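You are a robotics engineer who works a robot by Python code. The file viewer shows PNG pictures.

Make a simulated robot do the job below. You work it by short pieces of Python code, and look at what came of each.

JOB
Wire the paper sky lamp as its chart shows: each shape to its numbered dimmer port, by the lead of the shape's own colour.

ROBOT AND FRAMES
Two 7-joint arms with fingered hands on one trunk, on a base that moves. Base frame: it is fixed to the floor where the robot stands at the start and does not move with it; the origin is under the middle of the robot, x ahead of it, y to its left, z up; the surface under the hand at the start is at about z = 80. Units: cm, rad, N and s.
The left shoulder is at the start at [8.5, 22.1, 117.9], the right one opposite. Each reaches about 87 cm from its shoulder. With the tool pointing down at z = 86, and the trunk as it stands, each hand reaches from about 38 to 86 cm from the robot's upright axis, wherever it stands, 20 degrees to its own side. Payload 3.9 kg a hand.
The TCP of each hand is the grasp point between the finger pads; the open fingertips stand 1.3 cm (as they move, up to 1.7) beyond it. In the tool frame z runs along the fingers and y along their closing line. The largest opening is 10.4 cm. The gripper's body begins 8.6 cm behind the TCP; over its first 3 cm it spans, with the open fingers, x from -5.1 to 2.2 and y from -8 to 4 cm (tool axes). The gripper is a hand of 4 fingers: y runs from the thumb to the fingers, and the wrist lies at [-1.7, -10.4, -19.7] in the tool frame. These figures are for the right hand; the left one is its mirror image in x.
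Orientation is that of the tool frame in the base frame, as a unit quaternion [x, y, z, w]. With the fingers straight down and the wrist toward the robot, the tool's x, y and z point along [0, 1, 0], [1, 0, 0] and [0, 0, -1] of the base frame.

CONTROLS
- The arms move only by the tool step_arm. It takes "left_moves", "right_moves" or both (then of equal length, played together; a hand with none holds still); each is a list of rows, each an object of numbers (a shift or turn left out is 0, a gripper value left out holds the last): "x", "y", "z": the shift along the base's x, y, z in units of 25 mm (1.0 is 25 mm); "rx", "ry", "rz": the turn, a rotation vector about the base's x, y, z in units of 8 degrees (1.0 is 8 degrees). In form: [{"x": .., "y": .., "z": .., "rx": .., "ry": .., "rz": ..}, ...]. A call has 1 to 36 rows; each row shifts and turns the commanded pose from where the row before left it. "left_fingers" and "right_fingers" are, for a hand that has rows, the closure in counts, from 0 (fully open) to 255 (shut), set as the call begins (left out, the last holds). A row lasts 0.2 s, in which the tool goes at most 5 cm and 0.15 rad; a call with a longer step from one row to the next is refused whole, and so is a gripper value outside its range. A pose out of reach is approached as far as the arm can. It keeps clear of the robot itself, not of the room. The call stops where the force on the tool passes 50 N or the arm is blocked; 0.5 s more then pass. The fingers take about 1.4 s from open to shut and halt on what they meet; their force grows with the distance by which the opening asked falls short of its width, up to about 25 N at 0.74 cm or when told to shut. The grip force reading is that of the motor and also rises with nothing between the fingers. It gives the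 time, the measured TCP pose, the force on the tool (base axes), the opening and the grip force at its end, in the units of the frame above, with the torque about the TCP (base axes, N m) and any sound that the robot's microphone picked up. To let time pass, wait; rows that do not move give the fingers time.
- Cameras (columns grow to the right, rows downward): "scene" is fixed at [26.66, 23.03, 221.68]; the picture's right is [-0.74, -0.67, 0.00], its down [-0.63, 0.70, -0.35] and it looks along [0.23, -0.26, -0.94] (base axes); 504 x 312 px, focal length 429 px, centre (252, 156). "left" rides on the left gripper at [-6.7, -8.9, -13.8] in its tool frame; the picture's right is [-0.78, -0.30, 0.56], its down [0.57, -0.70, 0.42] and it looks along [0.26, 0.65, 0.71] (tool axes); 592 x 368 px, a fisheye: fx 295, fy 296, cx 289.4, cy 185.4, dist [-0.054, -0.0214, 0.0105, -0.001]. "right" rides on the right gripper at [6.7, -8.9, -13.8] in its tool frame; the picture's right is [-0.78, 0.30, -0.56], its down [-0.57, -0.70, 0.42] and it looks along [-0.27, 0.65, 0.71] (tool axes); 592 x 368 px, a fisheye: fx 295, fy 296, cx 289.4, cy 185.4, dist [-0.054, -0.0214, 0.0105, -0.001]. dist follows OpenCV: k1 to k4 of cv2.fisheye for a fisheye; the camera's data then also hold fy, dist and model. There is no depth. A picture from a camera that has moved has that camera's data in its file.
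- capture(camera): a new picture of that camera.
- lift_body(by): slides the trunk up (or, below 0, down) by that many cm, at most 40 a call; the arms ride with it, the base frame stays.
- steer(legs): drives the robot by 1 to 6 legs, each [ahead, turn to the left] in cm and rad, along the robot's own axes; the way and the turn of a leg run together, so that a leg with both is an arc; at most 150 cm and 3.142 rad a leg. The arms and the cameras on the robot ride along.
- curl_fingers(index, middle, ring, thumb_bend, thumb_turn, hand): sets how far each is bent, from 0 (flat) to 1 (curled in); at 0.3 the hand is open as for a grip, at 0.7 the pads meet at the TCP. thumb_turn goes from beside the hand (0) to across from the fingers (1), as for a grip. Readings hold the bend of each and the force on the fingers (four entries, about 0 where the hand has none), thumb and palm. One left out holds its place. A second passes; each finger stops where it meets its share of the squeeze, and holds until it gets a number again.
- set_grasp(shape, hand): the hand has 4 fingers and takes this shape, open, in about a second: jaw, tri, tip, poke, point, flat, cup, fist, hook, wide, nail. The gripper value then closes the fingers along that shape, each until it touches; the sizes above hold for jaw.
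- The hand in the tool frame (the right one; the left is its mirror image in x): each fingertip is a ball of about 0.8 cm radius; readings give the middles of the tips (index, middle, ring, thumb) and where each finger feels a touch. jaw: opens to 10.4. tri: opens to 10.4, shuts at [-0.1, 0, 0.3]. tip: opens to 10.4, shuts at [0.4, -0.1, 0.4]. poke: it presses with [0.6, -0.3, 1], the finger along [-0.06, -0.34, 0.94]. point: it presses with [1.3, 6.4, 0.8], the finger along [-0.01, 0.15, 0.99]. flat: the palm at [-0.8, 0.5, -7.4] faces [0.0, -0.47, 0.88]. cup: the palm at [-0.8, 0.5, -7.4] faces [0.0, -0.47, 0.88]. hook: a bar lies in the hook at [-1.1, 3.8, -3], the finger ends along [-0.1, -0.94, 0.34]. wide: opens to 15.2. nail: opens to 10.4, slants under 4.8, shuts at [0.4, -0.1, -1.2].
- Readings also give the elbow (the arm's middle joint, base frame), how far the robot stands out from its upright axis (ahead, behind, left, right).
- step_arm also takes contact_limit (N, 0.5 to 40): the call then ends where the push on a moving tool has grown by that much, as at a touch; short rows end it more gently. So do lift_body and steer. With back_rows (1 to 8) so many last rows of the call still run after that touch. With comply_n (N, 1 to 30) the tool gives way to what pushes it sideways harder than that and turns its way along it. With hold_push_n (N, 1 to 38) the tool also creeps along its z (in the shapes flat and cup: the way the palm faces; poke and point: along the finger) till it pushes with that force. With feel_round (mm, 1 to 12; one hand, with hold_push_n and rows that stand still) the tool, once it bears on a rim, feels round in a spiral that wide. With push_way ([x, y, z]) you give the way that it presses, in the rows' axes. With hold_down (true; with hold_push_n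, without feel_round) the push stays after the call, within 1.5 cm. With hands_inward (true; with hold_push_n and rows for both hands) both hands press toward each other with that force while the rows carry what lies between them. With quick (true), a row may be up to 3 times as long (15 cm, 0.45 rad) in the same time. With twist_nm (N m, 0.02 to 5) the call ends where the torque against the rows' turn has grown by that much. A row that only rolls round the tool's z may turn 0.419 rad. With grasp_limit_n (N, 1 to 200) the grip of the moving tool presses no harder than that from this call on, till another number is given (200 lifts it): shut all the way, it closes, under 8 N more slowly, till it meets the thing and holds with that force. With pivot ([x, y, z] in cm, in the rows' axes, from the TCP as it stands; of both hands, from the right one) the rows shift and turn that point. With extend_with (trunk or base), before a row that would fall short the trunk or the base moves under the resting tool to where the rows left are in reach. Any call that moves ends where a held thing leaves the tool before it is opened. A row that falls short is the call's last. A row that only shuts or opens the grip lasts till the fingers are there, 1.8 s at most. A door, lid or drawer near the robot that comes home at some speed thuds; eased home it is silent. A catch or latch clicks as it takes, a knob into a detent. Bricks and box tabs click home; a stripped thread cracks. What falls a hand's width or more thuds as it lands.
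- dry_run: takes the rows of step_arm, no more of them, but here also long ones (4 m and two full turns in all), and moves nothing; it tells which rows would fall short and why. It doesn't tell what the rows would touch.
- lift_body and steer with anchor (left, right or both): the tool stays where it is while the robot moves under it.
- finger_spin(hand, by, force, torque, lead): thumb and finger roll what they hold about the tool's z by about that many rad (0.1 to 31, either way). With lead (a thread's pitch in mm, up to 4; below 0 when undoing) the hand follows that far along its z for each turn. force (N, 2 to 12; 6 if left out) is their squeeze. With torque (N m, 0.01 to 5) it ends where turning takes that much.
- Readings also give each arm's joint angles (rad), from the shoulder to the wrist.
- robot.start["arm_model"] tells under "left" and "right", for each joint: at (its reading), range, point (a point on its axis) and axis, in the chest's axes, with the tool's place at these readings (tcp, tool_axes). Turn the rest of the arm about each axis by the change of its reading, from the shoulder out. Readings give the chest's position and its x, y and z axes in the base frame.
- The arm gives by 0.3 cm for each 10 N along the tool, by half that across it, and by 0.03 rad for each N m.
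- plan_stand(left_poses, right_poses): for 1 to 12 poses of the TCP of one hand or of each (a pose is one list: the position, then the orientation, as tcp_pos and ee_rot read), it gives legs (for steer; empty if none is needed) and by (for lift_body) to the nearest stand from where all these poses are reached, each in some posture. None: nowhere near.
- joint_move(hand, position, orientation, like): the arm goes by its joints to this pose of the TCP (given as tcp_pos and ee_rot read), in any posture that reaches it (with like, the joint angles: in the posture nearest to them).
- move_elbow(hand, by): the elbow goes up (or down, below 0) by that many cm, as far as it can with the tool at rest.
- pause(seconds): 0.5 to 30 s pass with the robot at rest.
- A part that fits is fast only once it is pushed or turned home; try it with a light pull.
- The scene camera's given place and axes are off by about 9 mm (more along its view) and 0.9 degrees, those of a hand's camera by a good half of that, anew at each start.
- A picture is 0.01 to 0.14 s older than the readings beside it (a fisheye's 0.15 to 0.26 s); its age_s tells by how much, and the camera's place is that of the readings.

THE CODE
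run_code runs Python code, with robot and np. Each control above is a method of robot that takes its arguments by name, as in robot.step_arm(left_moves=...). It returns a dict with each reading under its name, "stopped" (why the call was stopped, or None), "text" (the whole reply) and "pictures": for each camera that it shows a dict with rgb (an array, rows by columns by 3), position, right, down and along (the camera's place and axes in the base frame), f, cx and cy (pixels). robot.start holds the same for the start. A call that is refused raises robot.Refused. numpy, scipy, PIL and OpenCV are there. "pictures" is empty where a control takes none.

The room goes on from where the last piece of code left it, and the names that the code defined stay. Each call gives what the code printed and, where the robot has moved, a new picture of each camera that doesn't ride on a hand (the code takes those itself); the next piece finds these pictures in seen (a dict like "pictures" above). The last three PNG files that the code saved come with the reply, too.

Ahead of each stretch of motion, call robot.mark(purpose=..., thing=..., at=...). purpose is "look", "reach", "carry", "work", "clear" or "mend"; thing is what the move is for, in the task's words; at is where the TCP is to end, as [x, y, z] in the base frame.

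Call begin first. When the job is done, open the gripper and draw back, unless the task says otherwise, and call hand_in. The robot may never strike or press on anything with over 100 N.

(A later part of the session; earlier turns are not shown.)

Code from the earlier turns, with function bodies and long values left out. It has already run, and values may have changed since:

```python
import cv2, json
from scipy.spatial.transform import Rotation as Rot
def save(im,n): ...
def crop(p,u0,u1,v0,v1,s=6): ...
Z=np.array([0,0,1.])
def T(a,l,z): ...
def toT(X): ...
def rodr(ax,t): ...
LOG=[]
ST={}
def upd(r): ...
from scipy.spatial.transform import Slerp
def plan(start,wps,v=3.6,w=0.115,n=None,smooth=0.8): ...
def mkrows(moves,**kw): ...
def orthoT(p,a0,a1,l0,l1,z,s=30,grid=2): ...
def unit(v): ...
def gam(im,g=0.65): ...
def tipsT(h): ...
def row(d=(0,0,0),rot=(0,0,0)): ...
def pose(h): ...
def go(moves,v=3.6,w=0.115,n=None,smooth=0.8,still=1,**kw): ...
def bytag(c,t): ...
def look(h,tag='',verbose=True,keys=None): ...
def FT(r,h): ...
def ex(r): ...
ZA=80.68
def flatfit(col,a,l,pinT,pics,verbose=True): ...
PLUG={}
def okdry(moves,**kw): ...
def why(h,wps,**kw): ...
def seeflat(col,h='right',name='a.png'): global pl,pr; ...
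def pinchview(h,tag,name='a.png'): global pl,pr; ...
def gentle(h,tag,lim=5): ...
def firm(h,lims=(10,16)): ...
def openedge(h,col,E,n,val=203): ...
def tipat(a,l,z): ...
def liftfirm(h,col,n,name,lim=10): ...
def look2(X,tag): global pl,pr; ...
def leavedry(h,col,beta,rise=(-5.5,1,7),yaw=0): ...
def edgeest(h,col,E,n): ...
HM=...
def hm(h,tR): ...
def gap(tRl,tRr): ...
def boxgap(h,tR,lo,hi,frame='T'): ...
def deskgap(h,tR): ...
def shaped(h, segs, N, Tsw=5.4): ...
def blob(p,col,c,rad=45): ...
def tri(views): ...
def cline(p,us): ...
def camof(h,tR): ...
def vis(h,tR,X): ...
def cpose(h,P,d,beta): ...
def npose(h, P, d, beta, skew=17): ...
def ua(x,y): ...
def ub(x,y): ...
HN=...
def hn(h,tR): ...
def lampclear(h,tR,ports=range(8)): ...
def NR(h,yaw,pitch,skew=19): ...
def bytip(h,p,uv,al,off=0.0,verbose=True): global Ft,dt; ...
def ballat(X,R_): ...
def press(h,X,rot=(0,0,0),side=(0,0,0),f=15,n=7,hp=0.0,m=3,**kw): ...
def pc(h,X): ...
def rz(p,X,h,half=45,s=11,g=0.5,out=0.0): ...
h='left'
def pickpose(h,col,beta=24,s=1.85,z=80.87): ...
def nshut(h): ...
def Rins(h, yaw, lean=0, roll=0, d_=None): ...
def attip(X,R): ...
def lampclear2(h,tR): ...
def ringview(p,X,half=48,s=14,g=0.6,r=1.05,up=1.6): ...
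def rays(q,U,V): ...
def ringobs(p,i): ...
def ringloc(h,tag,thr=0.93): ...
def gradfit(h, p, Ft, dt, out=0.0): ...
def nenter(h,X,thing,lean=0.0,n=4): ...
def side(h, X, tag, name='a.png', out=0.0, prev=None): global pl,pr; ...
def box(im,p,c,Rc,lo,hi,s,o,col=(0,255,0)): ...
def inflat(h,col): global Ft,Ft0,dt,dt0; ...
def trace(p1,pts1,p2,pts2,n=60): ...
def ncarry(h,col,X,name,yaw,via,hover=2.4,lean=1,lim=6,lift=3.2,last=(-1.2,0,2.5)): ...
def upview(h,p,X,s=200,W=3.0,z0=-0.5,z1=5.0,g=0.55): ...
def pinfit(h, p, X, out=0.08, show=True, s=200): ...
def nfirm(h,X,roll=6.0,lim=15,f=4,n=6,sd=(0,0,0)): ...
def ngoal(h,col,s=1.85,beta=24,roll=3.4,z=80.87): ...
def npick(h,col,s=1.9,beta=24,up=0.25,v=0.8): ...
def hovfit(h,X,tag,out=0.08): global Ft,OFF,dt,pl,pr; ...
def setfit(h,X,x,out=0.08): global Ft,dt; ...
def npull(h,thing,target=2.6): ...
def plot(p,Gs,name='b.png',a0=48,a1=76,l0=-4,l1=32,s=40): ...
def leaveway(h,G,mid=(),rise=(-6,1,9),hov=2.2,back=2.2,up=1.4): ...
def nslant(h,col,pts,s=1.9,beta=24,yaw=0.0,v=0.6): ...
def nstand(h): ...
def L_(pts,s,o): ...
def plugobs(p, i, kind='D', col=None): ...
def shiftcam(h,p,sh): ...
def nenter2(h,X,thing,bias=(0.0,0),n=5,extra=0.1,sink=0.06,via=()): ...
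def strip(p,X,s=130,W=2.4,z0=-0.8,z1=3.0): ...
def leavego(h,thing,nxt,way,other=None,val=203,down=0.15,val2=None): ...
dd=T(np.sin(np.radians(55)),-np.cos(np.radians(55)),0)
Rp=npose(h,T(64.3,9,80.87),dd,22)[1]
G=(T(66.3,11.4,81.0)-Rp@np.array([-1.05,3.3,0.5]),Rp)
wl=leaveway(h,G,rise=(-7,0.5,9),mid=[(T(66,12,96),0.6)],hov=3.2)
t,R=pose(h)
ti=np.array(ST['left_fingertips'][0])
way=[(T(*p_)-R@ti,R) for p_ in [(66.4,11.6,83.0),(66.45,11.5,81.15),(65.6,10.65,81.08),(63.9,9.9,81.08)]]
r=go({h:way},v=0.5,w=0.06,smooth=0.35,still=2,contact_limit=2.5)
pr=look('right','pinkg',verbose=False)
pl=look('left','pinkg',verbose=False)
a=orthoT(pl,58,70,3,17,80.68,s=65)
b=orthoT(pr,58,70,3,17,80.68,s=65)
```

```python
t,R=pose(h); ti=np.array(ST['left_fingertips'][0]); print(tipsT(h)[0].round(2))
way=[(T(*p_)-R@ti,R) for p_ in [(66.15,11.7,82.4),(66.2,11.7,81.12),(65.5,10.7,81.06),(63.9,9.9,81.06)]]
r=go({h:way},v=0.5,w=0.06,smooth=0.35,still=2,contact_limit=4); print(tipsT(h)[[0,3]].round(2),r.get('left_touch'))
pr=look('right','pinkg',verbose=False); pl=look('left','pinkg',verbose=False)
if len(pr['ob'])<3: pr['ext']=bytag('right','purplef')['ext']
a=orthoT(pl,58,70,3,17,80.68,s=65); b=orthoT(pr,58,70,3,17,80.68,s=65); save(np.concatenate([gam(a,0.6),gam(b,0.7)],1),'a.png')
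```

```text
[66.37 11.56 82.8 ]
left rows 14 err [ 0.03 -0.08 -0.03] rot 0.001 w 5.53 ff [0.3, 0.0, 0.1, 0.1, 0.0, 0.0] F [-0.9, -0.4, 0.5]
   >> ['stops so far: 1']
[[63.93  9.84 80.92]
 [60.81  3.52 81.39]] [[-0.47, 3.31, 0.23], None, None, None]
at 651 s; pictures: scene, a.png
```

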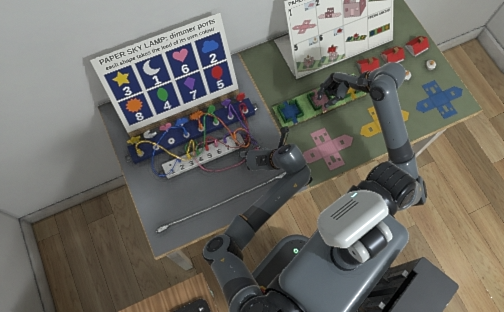

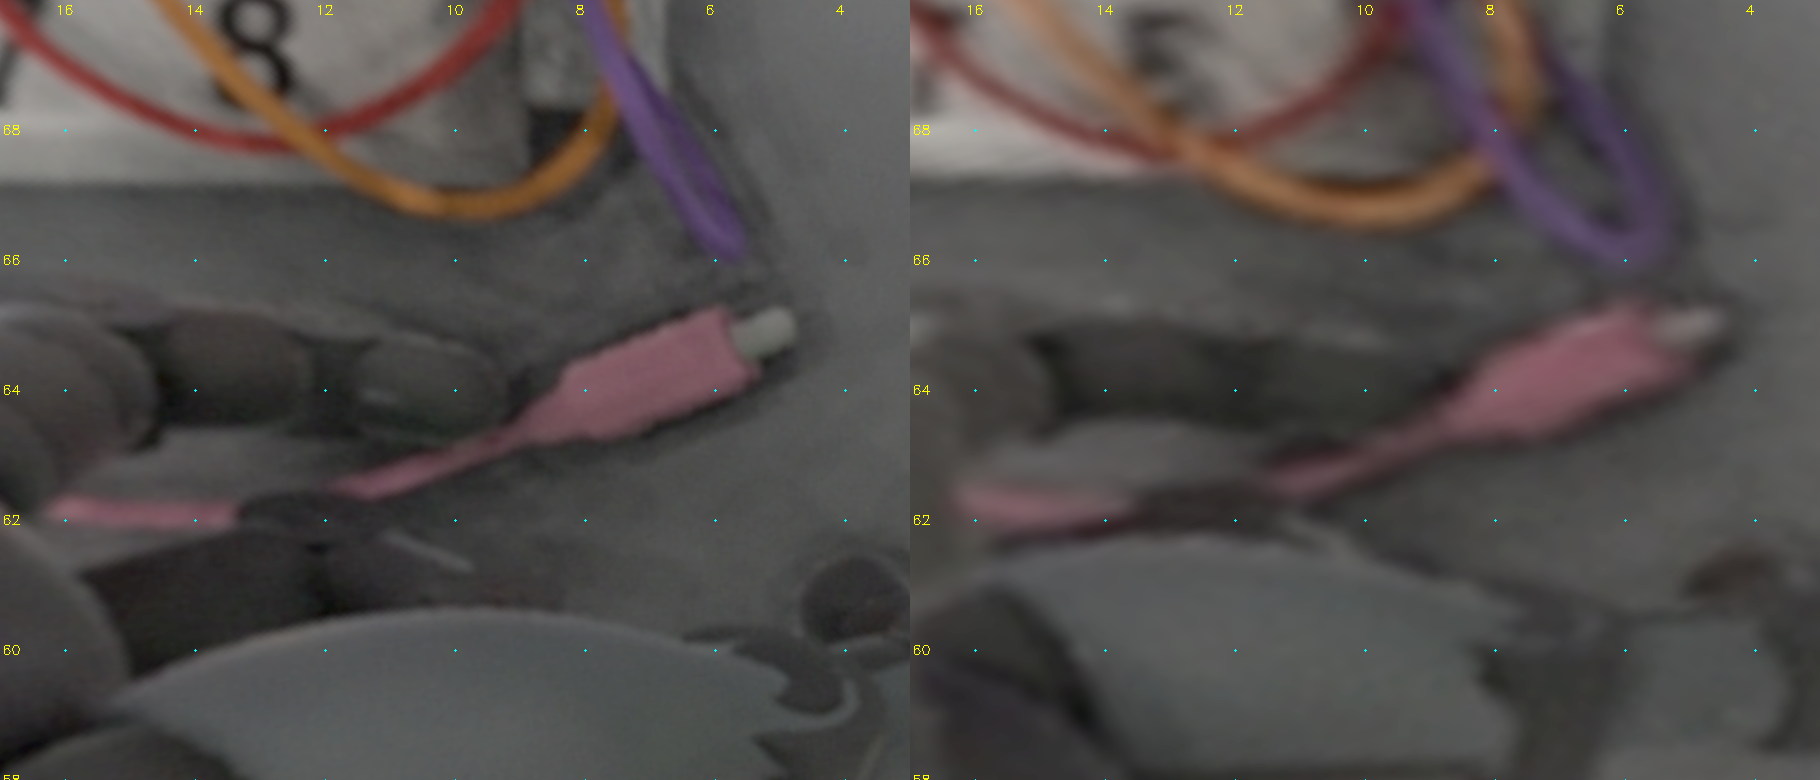

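```python
PLUG['pink']=flatfit('pink',64.2,6.9,(0.43,-0.9),[pl]); c,d=PLUG['pink']; n=np.cross(Z,d)
dd=T(np.sin(np.radians(35)),-np.cos(np.radians(35)),0); keep=PLUG['pink']; PLUG['pink']=(c,dd); Rg=ngoal(h,'pink',2.0,22)[1]; PLUG['pink']=keep
tp=np.array(ST['left_fingertips']); Pi=c-0.9*d+1.42*n; Pi[2]=81.05; t,R=pose(h); S_=Slerp([0,1],Rot.from_matrix([R,Rg]))
R1=S_(0.55).as_matrix(); P1=c-2.0*d+1.45*n; P1[2]=81.2
way=[(P1-R1@tp[0],R1),(Pi-Rg@tp[0],Rg)]; print(toT(way[-1][0]+tp[[0,3]]@Rg.T).round(2))
robot.mark(purpose='reach',thing='pink lead plug',at=way[-1][0].round(1).tolist())
r=go({h:way},v=0.6,w=0.07,smooth=0.35,still=2); print(tipsT(h)[[0,3]].round(2),r.get('left_touch'))
seeflat('pink',h,'a.png')
```

```text
pink centre [64.25  6.84 80.68] dir [ 0.376 -0.927  0.   ] cost -21.3
[[65.23  8.21 81.05]
 [60.11  3.33 81.11]]
left rows 9 err [0.05 0.01 0.06] rot 0.003 w 5.53 ff [0.1, 0.0, 0.0, 0.0, 0.0, 0.0] F [-0.6, 0.0, -0.4]
   >> ['stops so far: 1']
[[65.28  8.22 81.11]
 [60.16  3.34 81.16]] None
pink centre [64.24  6.73 80.68] dir [ 0.264 -0.965  0.   ] cost -27.2
at 653 s; pictures: scene, a.png
```

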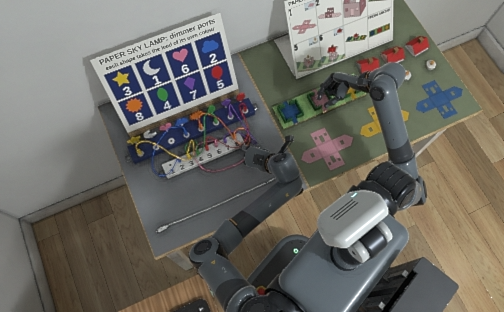

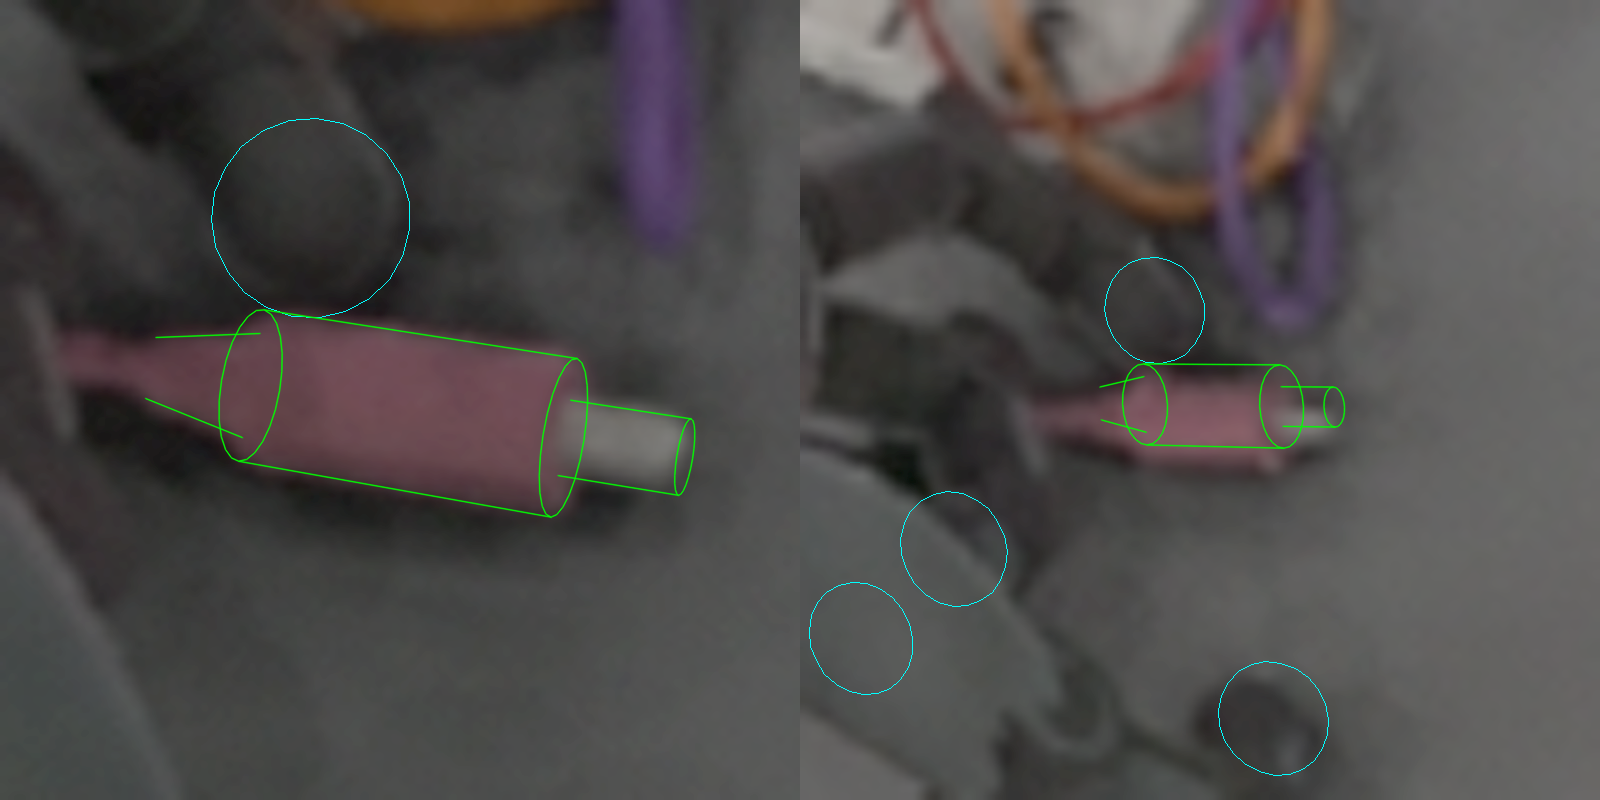

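```python
import inspect
pinchview('left','pink_pre')
save(pl['rgb'],'b.png'); save(pr['rgb'],'c.png')
```

```text
at 653 s; pictures: a.png, b.png, c.png
```

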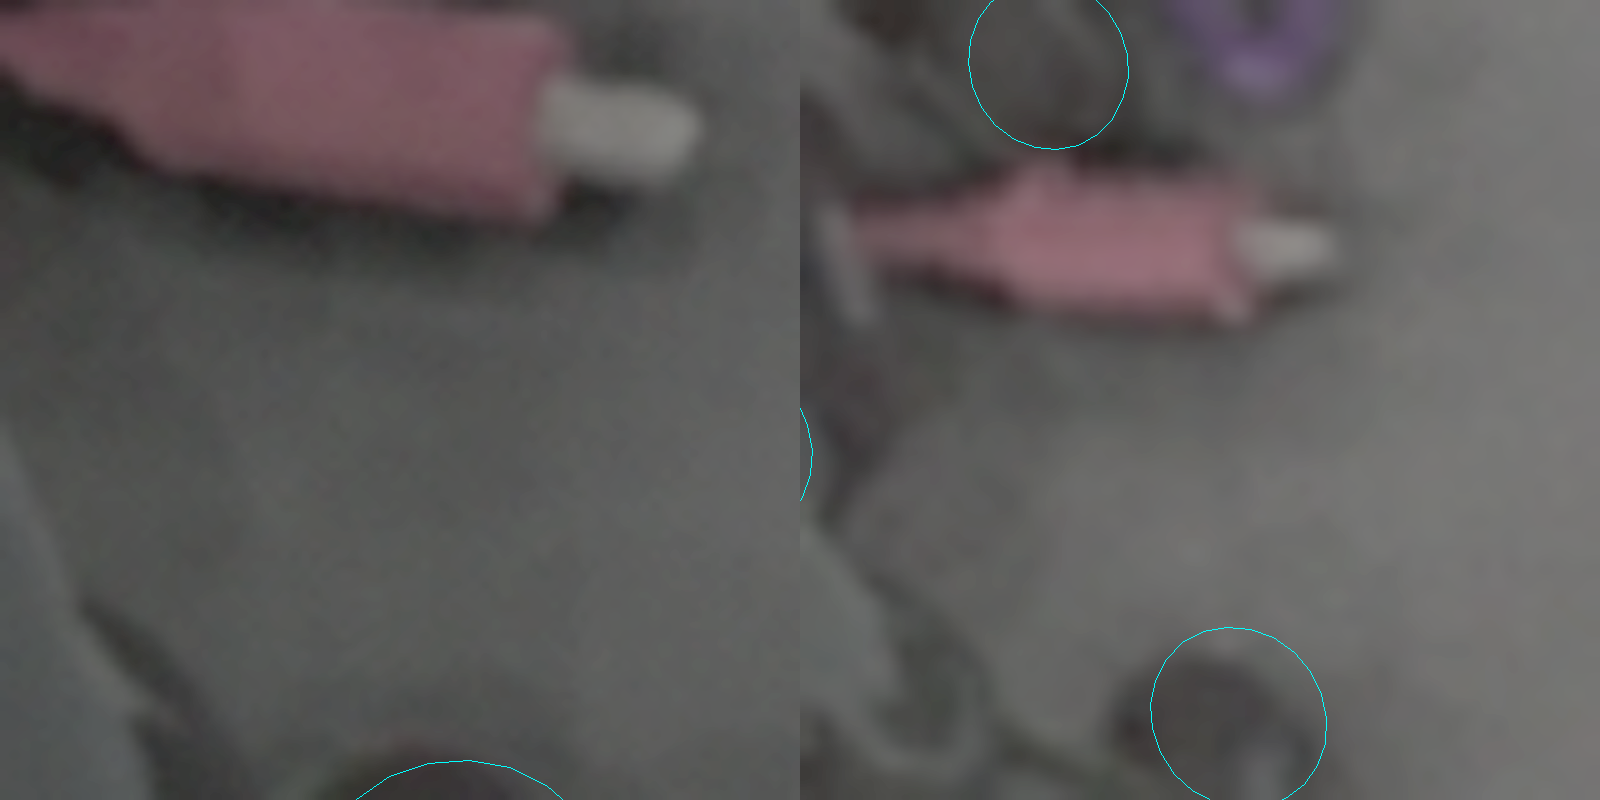

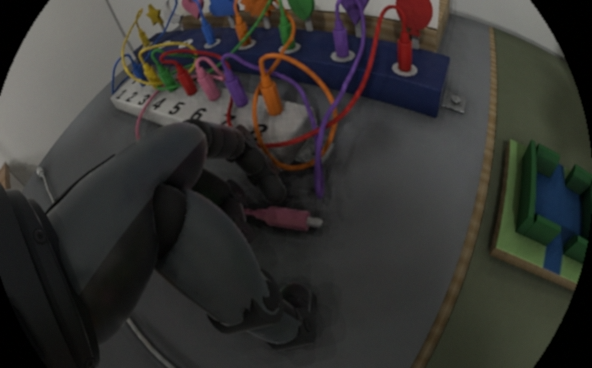

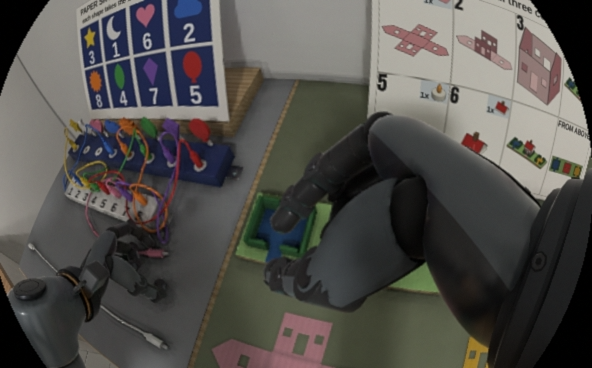

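```python
h='left'
print(toT(pose(h)[0]).round(2), tipsT(h).round(2))
robot.mark(purpose='reach',thing='pink lead plug',at=pose(h)[0].round(1).tolist())
r=upd(robot.step_arm(left_moves=[row()]*4,left_fingers=212,hold_push_n=2,push_way=[0,0,-1]))
print(tipsT(h).round(2),FT(r,h),r[h+'_finger forces'],r[h+'_gripper_width'],r.get(h+'_touch'),ex(r))
pinchview(h,'pink_c1')
save(cv2.resize(gam(pl['rgb']),None,fx=2,fy=2,interpolation=cv2.INTER_CUBIC),'b.png')
```

```text
[62.57  5.89 80.26] [[65.26  8.18 81.08]
 [60.35  7.45 84.11]
 [58.55  8.54 84.14]
 [60.14  3.3  81.13]]
[[63.94  7.1  81.3 ]
 [60.37  7.6  83.84]
 [58.61  8.73 83.86]
 [61.33  5.06 81.29]] ('F', [1.8, -0.6, 0.6], 'mean', [-0.1, -0.1, 0.3]) [0.1, 0.0, 0.0, 0.0, 0.1, 0.0] 1.7 None ['stops so far: 1']
at 655 s; pictures: scene, a.png, b.png
```

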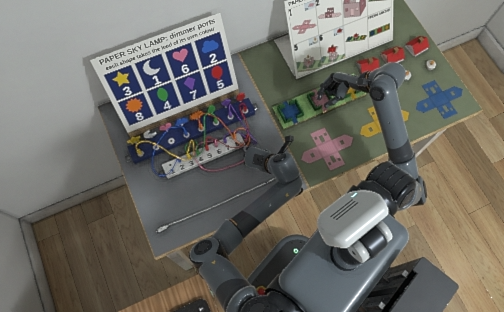

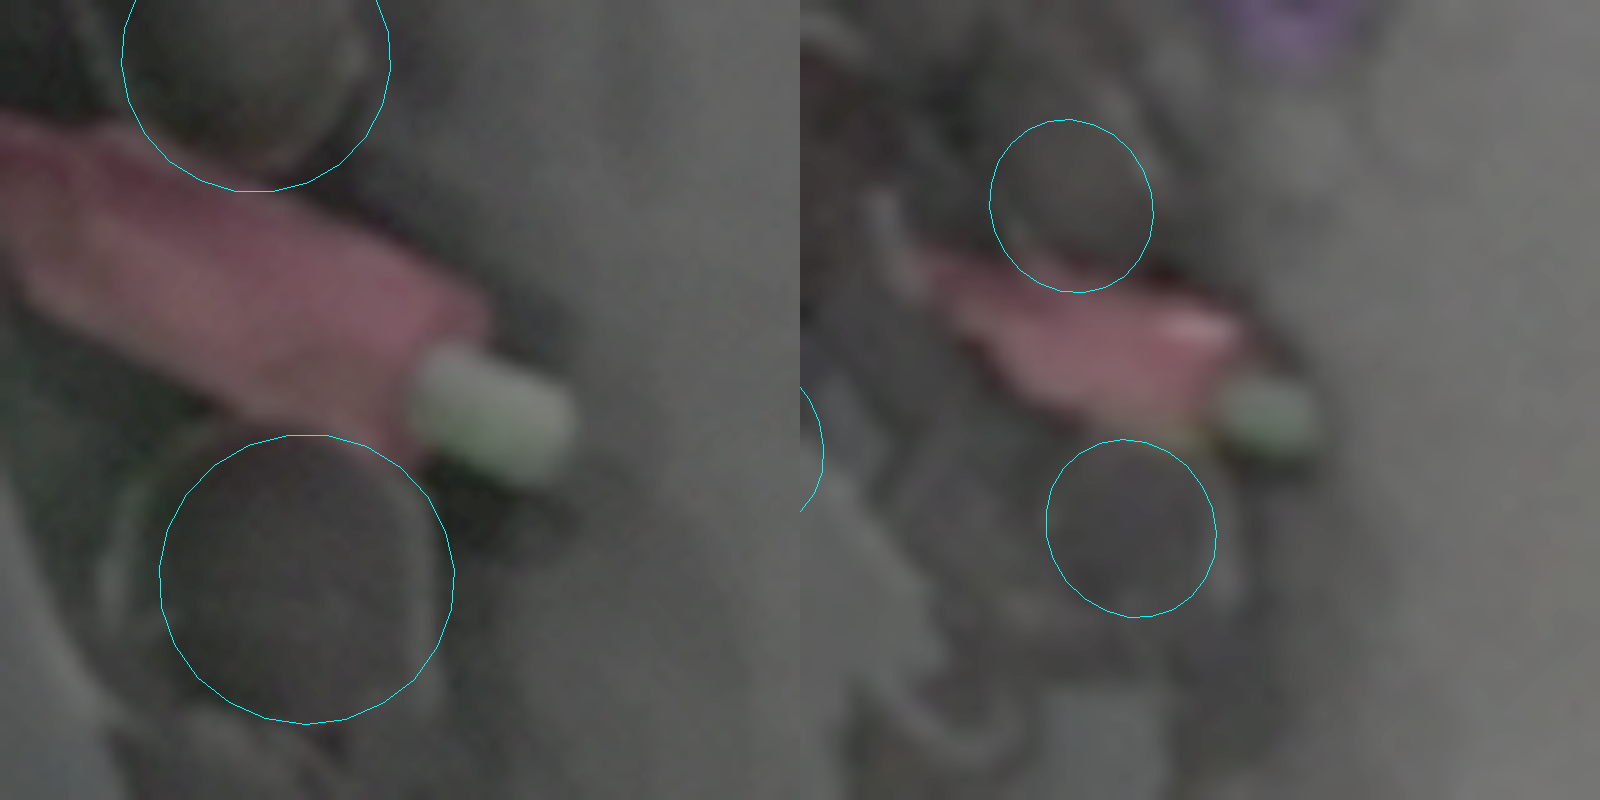

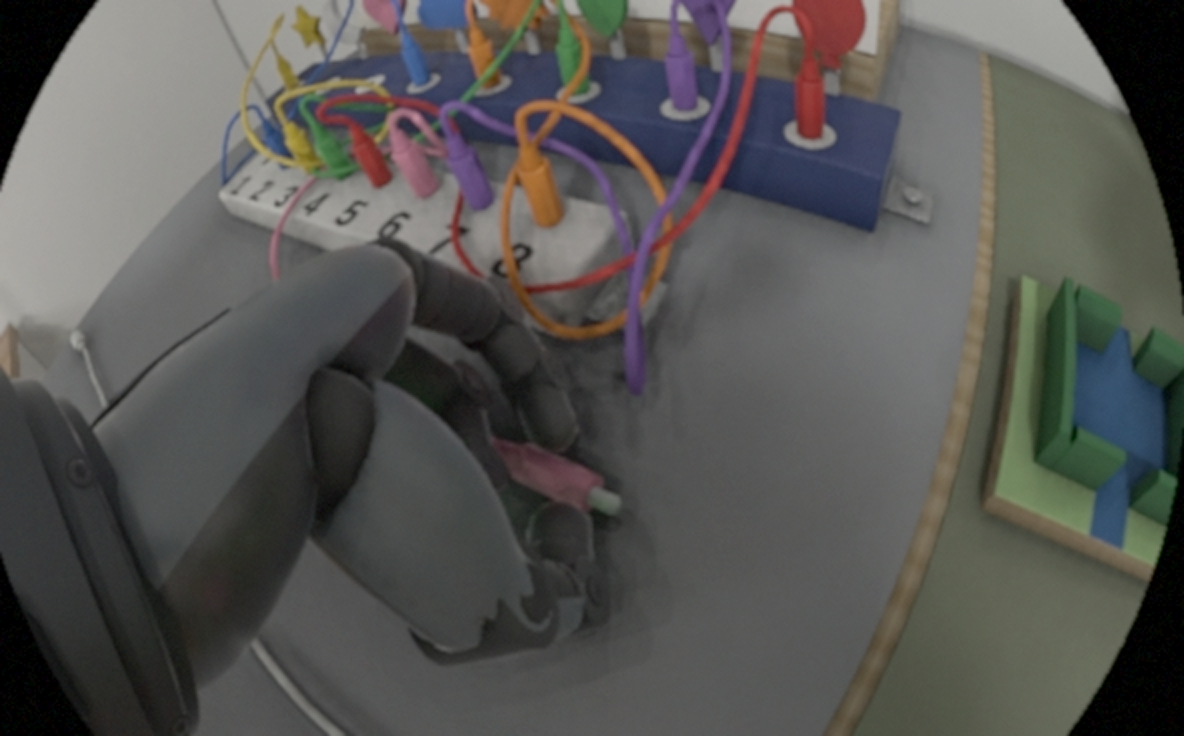

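```python
PLUG['pink']=(T(62.7,6.6,ZA),unit(T(-0.1,-0.99,0)))
seeflat('pink','left')
c,d=PLUG['pink']
G=ngoal('left','pink',1.9,24); t,R=pose('left')
tp=np.array(ST['left_fingertips'])
print('now tips',tipsT('left')[[0,3]].round(2)); print('goal tips',toT(G[0]+tp[[0,3]]@G[1].T).round(2))
print('shift',toT(G[0]-t).round(2),'rot',np.degrees(toT(Rot.from_matrix(G[1]@R.T).as_rotvec())).round(1))
n=np.cross(Z,d)
for i in (0,3):
    w=t+R@tp[i]-(c+1.3*d); print(i,'s %.2f'%-(w@d),'side %.2f'%(w@n))
print(lampclear2('left',G))
```

```text
pink centre [62.74  6.55 80.68] dir [ 0.027 -1.     0.   ] cost -25.5
now tips [[63.89  7.04 81.26]
 [61.28  5.   81.25]]
goal tips [[64.56  7.26 80.85]
 [61.26  7.02 80.83]]
shift [ 0.33  1.07 -0.41] rot [ -2.   -0.8 -33.8]
0 s 1.76 side 1.17
3 s -0.21 side -1.50
('plugs', (2.7, 8, 2), 'shapes', (13.0, 2), 'cam', [55.5, 4.3, 95.4], 'lampplugs', (9, 0, 0), 'box', -0.1)
at 655 s; pictures: a.png
```

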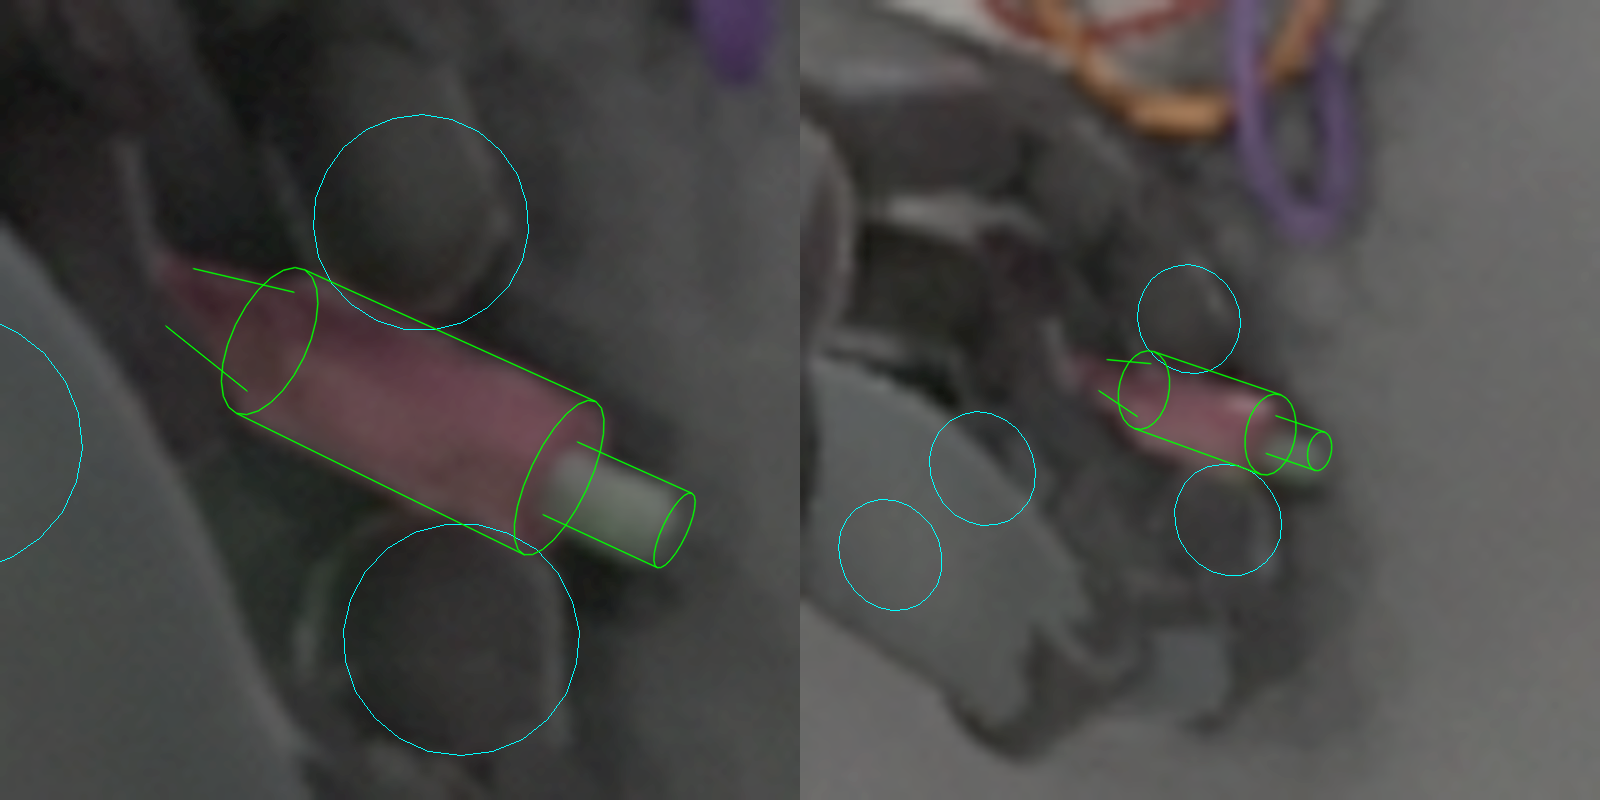

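```python
print(HN.round(1).tolist())
c0,d0=PLUG['pink']
def trial(x,yaw,s=1.9,beta=24):
    P=c0+(1.3-s)*d0; dd=rodr(Z,np.radians(yaw))@d0; PLUG['tmp']=(P+x*np.cross(Z,d0)-(1.3-s)*dd,dd); G=ngoal('left','tmp',s,beta); del PLUG['tmp']
    Pn=hn('left',G); D=np.linalg.norm(np.maximum(np.maximum(np.array([67.35,8.8,0])-Pn,Pn-np.array([72.4,38,82.4])),0),axis=1)-HN[:,3]
    o=np.argsort(D)[:3]; print(x,yaw,beta,[(int(i),round(float(D[i]),1),Pn[i].round(1).tolist()) for i in o],'low',(Pn[:,2]-HN[:,3]).round(1)[[0,1,2,3]]); return G
for x,yaw in [(0,0),(-0.5,-4),(-1.0,-9),(-1.5,-14)]: trial(x,yaw)
Pn=hn('left',pose('left')); D=np.linalg.norm(np.maximum(np.maximum(np.array([67.35,8.8,0])-Pn,Pn-np.array([72.4,38,82.4])),0),axis=1)-HN[:,3]; print('now',D.round(1)[:8])
```

```text
[[0.8, 0.7, -1.2, 0.8], [1.1, 2.7, -2.0, 0.9], [1.3, 4.7, -4.0, 1.1], [1.3, 3.5, -8.0, 1.4], [-1.1, -0.3, -5.6, 0.9], [-1.1, 0.4, -3.5, 0.9], [-1.2, 2.9, -3.6, 1.1], [-1.1, 3.5, -7.5, 1.4], [-3.0, -0.4, -6.3, 0.9], [-3.1, -0.1, -4.2, 0.9], [-3.3, 2.5, -3.7, 1.1], [-3.6, 3.0, -8.0, 1.4], [0.0, -1.4, -1.3, 0.8], [0.0, -3.3, -2.4, 1.0], [0.0, -4.4, -5.0, 1.5], [0.0, -3.9, -8.0, 1.9], [-1.4, -1.0, -10.5, 3.8], [-1.6, -5.5, -14.5, 4.0], [-1.7, -10.4, -19.7, 5.5], [6.7, -8.9, -13.8, 2.0], [4.0, -8.0, -15.0, 1.5]]
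0 0 24 [(2, -0.1, [67.5, 9.0, 83.4]), (1, 1.1, [65.7, 7.7, 81.6]), (6, 1.2, [65.1, 10.4, 82.1])] low [80.2 80.7 82.3 85.7]
-0.5 -4 24 [(2, -0.0, [67.1, 8.6, 83.4]), (6, 1.4, [64.8, 10.3, 82.1]), (1, 1.6, [65.2, 7.5, 81.6])] low [80.2 80.7 82.3 85.7]
-1.0 -9 24 [(2, 0.2, [66.7, 8.2, 83.4]), (6, 1.7, [64.6, 10.0, 82.1]), (1, 2.1, [64.7, 7.2, 81.6])] low [80.2 80.7 82.3 85.7]
-1.5 -14 24 [(2, 0.7, [66.3, 7.7, 83.4]), (6, 1.9, [64.3, 9.7, 82.1]), (10, 2.5, [63.8, 11.7, 81.4])] low [80.2 80.7 82.3 85.7]
now [3.9 2.  1.3 5.  6.7 5.4 3.7 5.2]
at 655 s; pictures: none, as the robot has not moved
```

```python
h='left'; G=trial(-1.45,-12,s=1.95)
t,R=pose(h); tp=np.array(ST['left_fingertips']); S_=Slerp([0,1],Rot.from_matrix([R,G[1]]))
i0=t+R@tp[0]; i1=G[0]+G[1]@tp[0]+0.15*Z
way=[]
for fr,ft,fz in [(0.3,0.08,0.6),(0.6,0.4,0.95),(1,1,1)]:
    Rk=S_(fr).as_matrix(); ik=i0+(i1-i0)*[ft,ft,fz]; way.append((ik-Rk@tp[0],Rk))
    Pn=hn(h,way[-1]); D=np.linalg.norm(np.maximum(np.maximum(np.array([67.35,8.8,0])-Pn,Pn-np.array([72.4,38,82.4])),0),axis=1)-HN[:,3]
    print(toT(way[-1][0]+tp[[0,3]]@Rk.T).round(2).tolist(),D.min().round(1),(Pn[:,2]-HN[:,3]).min().round(2))
if okdry({h:way}):
    robot.mark(purpose='reach',thing='pink lead plug',at=way[-1][0].round(1).tolist())
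    r=go({h:way},v=0.8,w=0.09,smooth=0.4,still=1)
    P=c0+(1.3-1.95)*d0; dd=rodr(Z,np.radians(-9))@d0; PLUG['pink']=(P-1.05*np.cross(Z,d0)+0.65*dd,dd)
    seeflat('pink','left')
    c,d=PLUG['pink']; n=np.cross(Z,d); t,R=pose(h); tp=np.array(ST['left_fingertips'])
    for i in (0,3):
        w=t+R@tp[i]-(c+1.3*d); print(i,'s %.2f'%-(w@d),'side %.2f'%(w@n))
    save(cv2.resize(gam(pl['rgb']),None,fx=2,fy=2,interpolation=cv2.INTER_CUBIC),'b.png')
```

```text
-1.45 -12 24 [(2, 0.6, [66.3, 7.9, 83.4]), (6, 2.0, [64.3, 9.9, 82.1]), (10, 2.6, [63.7, 11.8, 81.4])] low [80.2 80.7 82.3 85.7]
[[63.82, 7.02, 81.11], [60.81, 5.66, 81.1]] 0.7 80.32
[[63.57, 6.98, 81.01], [60.32, 6.37, 81.01]] 0.5 80.23
[[63.09, 6.89, 81.0], [59.81, 7.34, 80.98]] 0.7 80.2
left rows 12 err [0.01 0.1  0.1 ] rot 0.006 w 1.7 ff [0.1, 0.1, 0.0, 0.1, 0.0, 0.0] F [0.2, 0.4, 0.3]
   >> ['stops so far: 1']
pink centre [61.79  6.94 80.68] dir [-0.442 -0.897  0.   ] cost -33.8
0 s 1.81 side 1.16
3 s 0.76 side -1.98
at 658 s; pictures: scene, a.png, b.png
```

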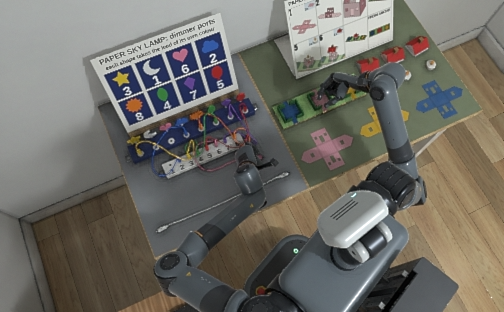

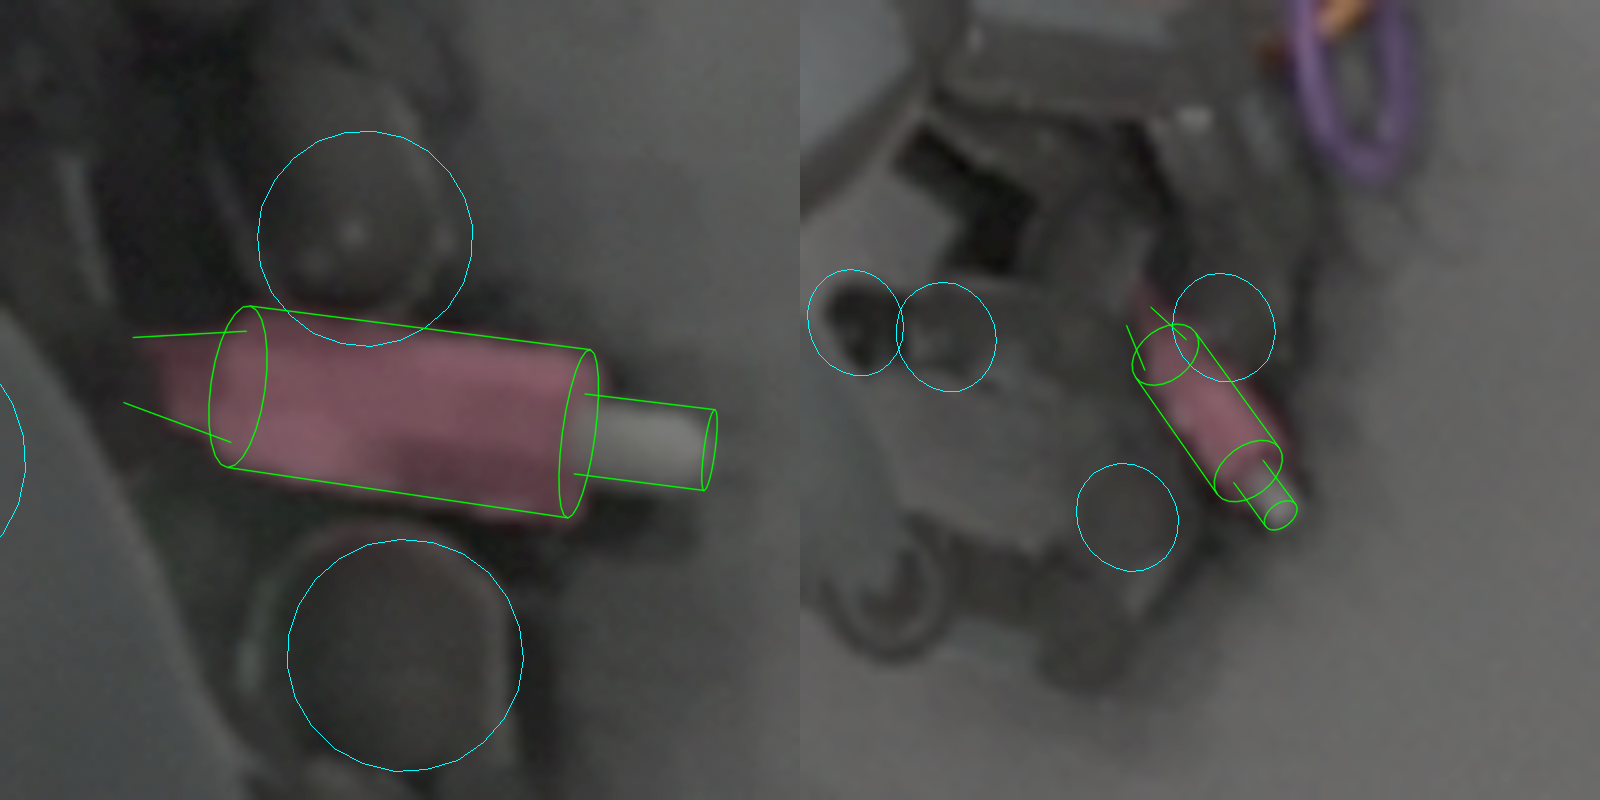

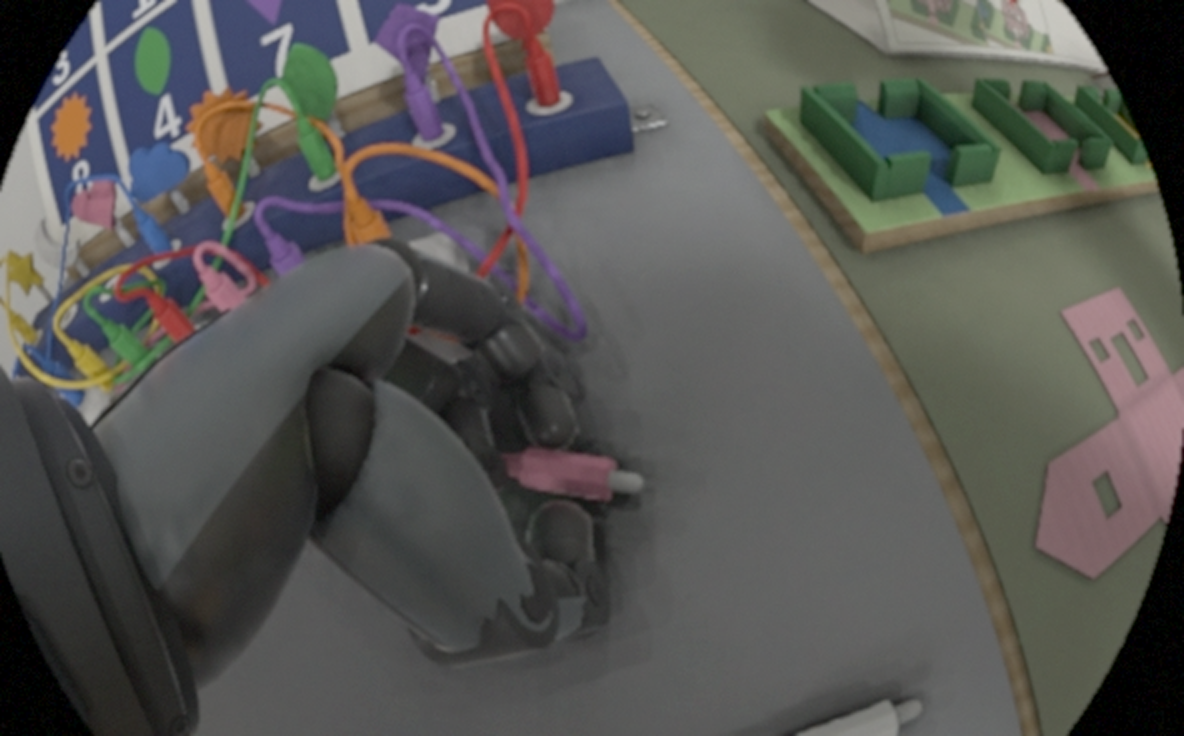

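```python
c0,d0=PLUG['pink']; G=trial(0,0,s=1.9)
if okdry({'left':[G]}):
    r=npick('left','pink',s=1.9,beta=24,up=0.15)
    seeflat('pink','left')
    c,d=PLUG['pink']; n=np.cross(Z,d); t,R=pose('left'); tp=np.array(ST['left_fingertips'])
    for i in (0,3):
        w=t+R@tp[i]-(c+1.3*d); print(i,'s %.2f'%-(w@d),'side %.2f'%(w@n))
```

```text
0 0 24 [(6, 0.6, [65.7, 9.3, 82.1]), (10, 0.6, [65.6, 11.3, 81.4]), (2, 1.1, [67.1, 6.8, 83.4])] low [80.2 80.7 82.3 85.7]
tips at goal [[63.73  6.72 80.85]
 [60.7   8.04 80.83]]
left rows 6 err [0.15 0.09 0.03] rot 0.004 w 1.72 ff [0.0, 0.1, 0.0, 0.0, 0.9, 0.1] F [-0.5, 0.6, 0.1]
   >> ['stops so far: 1']
stand [[63.87  6.85 81.  ]
 [60.85  8.13 80.99]] ('F', [-0.4, 1.5, 3.8], 'mean', [-0.7, 0.1, 2.6]) [0.0, 0.1, 0.0, 0.0, 3.9, 0.0] [None, None, None, [0.4, -0.95, -0.61]]
pink centre [62.23  6.86 80.68] dir [-0.08  -0.997  0.   ] cost -30.8
0 s 1.39 side 1.60
3 s 2.42 side -1.52
at 660 s; pictures: scene, a.png
```

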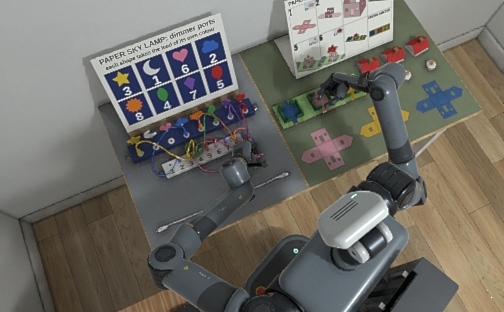

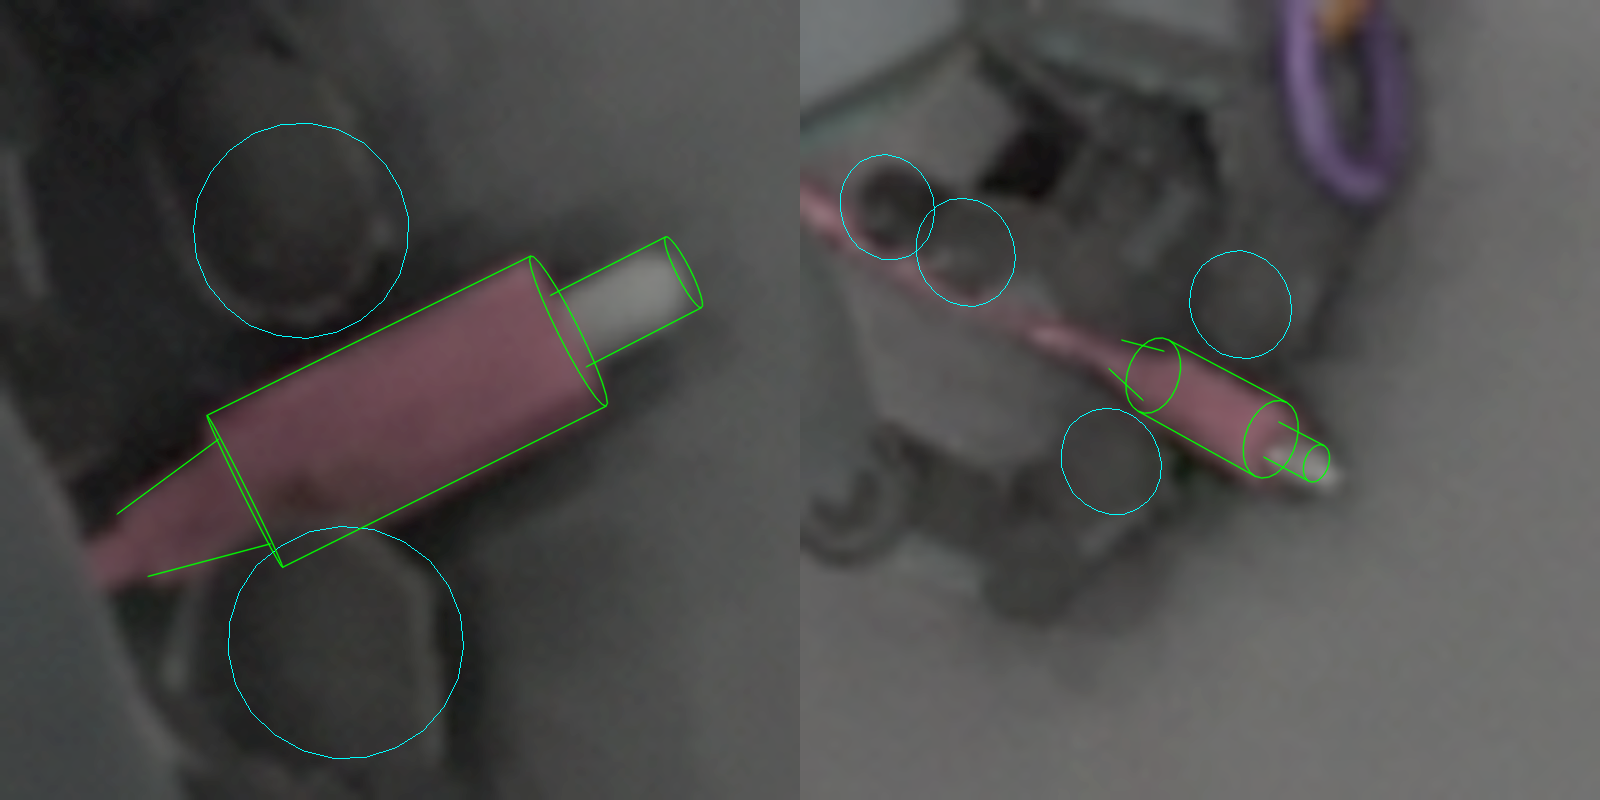

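```python
h='left'; c0,d0=PLUG['pink']; G=trial(0,-9.5,s=1.87); t,R=pose(h)
print('rot',np.degrees(toT(Rot.from_matrix(G[1]@R.T).as_rotvec())).round(1),'shift',toT(G[0]-t).round(2))
tp=np.array(ST['left_fingertips']); pm=t+R@((tp[0]+tp[3])/2); pg=G[0]+G[1]@((tp[0]+tp[3])/2); print(toT(pm).round(2),toT(pg).round(2))
robot.mark(purpose='reach',thing='pink lead plug',at=G[0].round(1).tolist())
sh=(pg-pm)*[1,1,0]; ang=np.degrees(Rot.from_matrix(G[1]@R.T).as_rotvec()[2])
r=upd(robot.step_arm(left_moves=[row(sh/4,Z*ang/4)]*4+[row()],pivot=(pm-t).round(2).tolist(),hold_push_n=1.5,push_way=[0,0,-1]))
print(tipsT(h)[[0,3]].round(2),FT(r,h),r[h+'_finger forces'],ex(r))
seeflat('pink','left')
c,d=PLUG['pink']; n=np.cross(Z,d); t,R=pose('left'); tp=np.array(ST['left_fingertips'])
for i in (0,3):
    w=t+R@tp[i]-(c+1.3*d); print(i,'s %.2f'%-(w@d),'side %.2f'%(w@n))
```

```text
0 -9.5 24 [(2, 0.3, [67.4, 7.9, 83.4]), (6, 0.8, [65.4, 10.0, 82.1]), (10, 1.3, [65.0, 11.9, 81.4])] low [80.2 80.7 82.3 85.7]
rot [ 0.1  0.  12.2] shift [ 0.15 -0.11 -0.11]
[62.32  7.46 80.96] [62.47  7.35 80.85]
[[64.09  6.94 81.09]
 [60.66  7.64 81.08]] ('F', [-0.1, 0.2, 3.1], 'mean', None) [0.0, 0.0, 0.1, 0.0, 3.1, 0.0] ['stops so far: 1']
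pink centre [62.2   6.73 80.68] dir [-0.072 -0.997  0.   ] cost -30.8
0 s 1.62 side 1.76
3 s 2.08 side -1.70
at 662 s; pictures: scene, a.png
```

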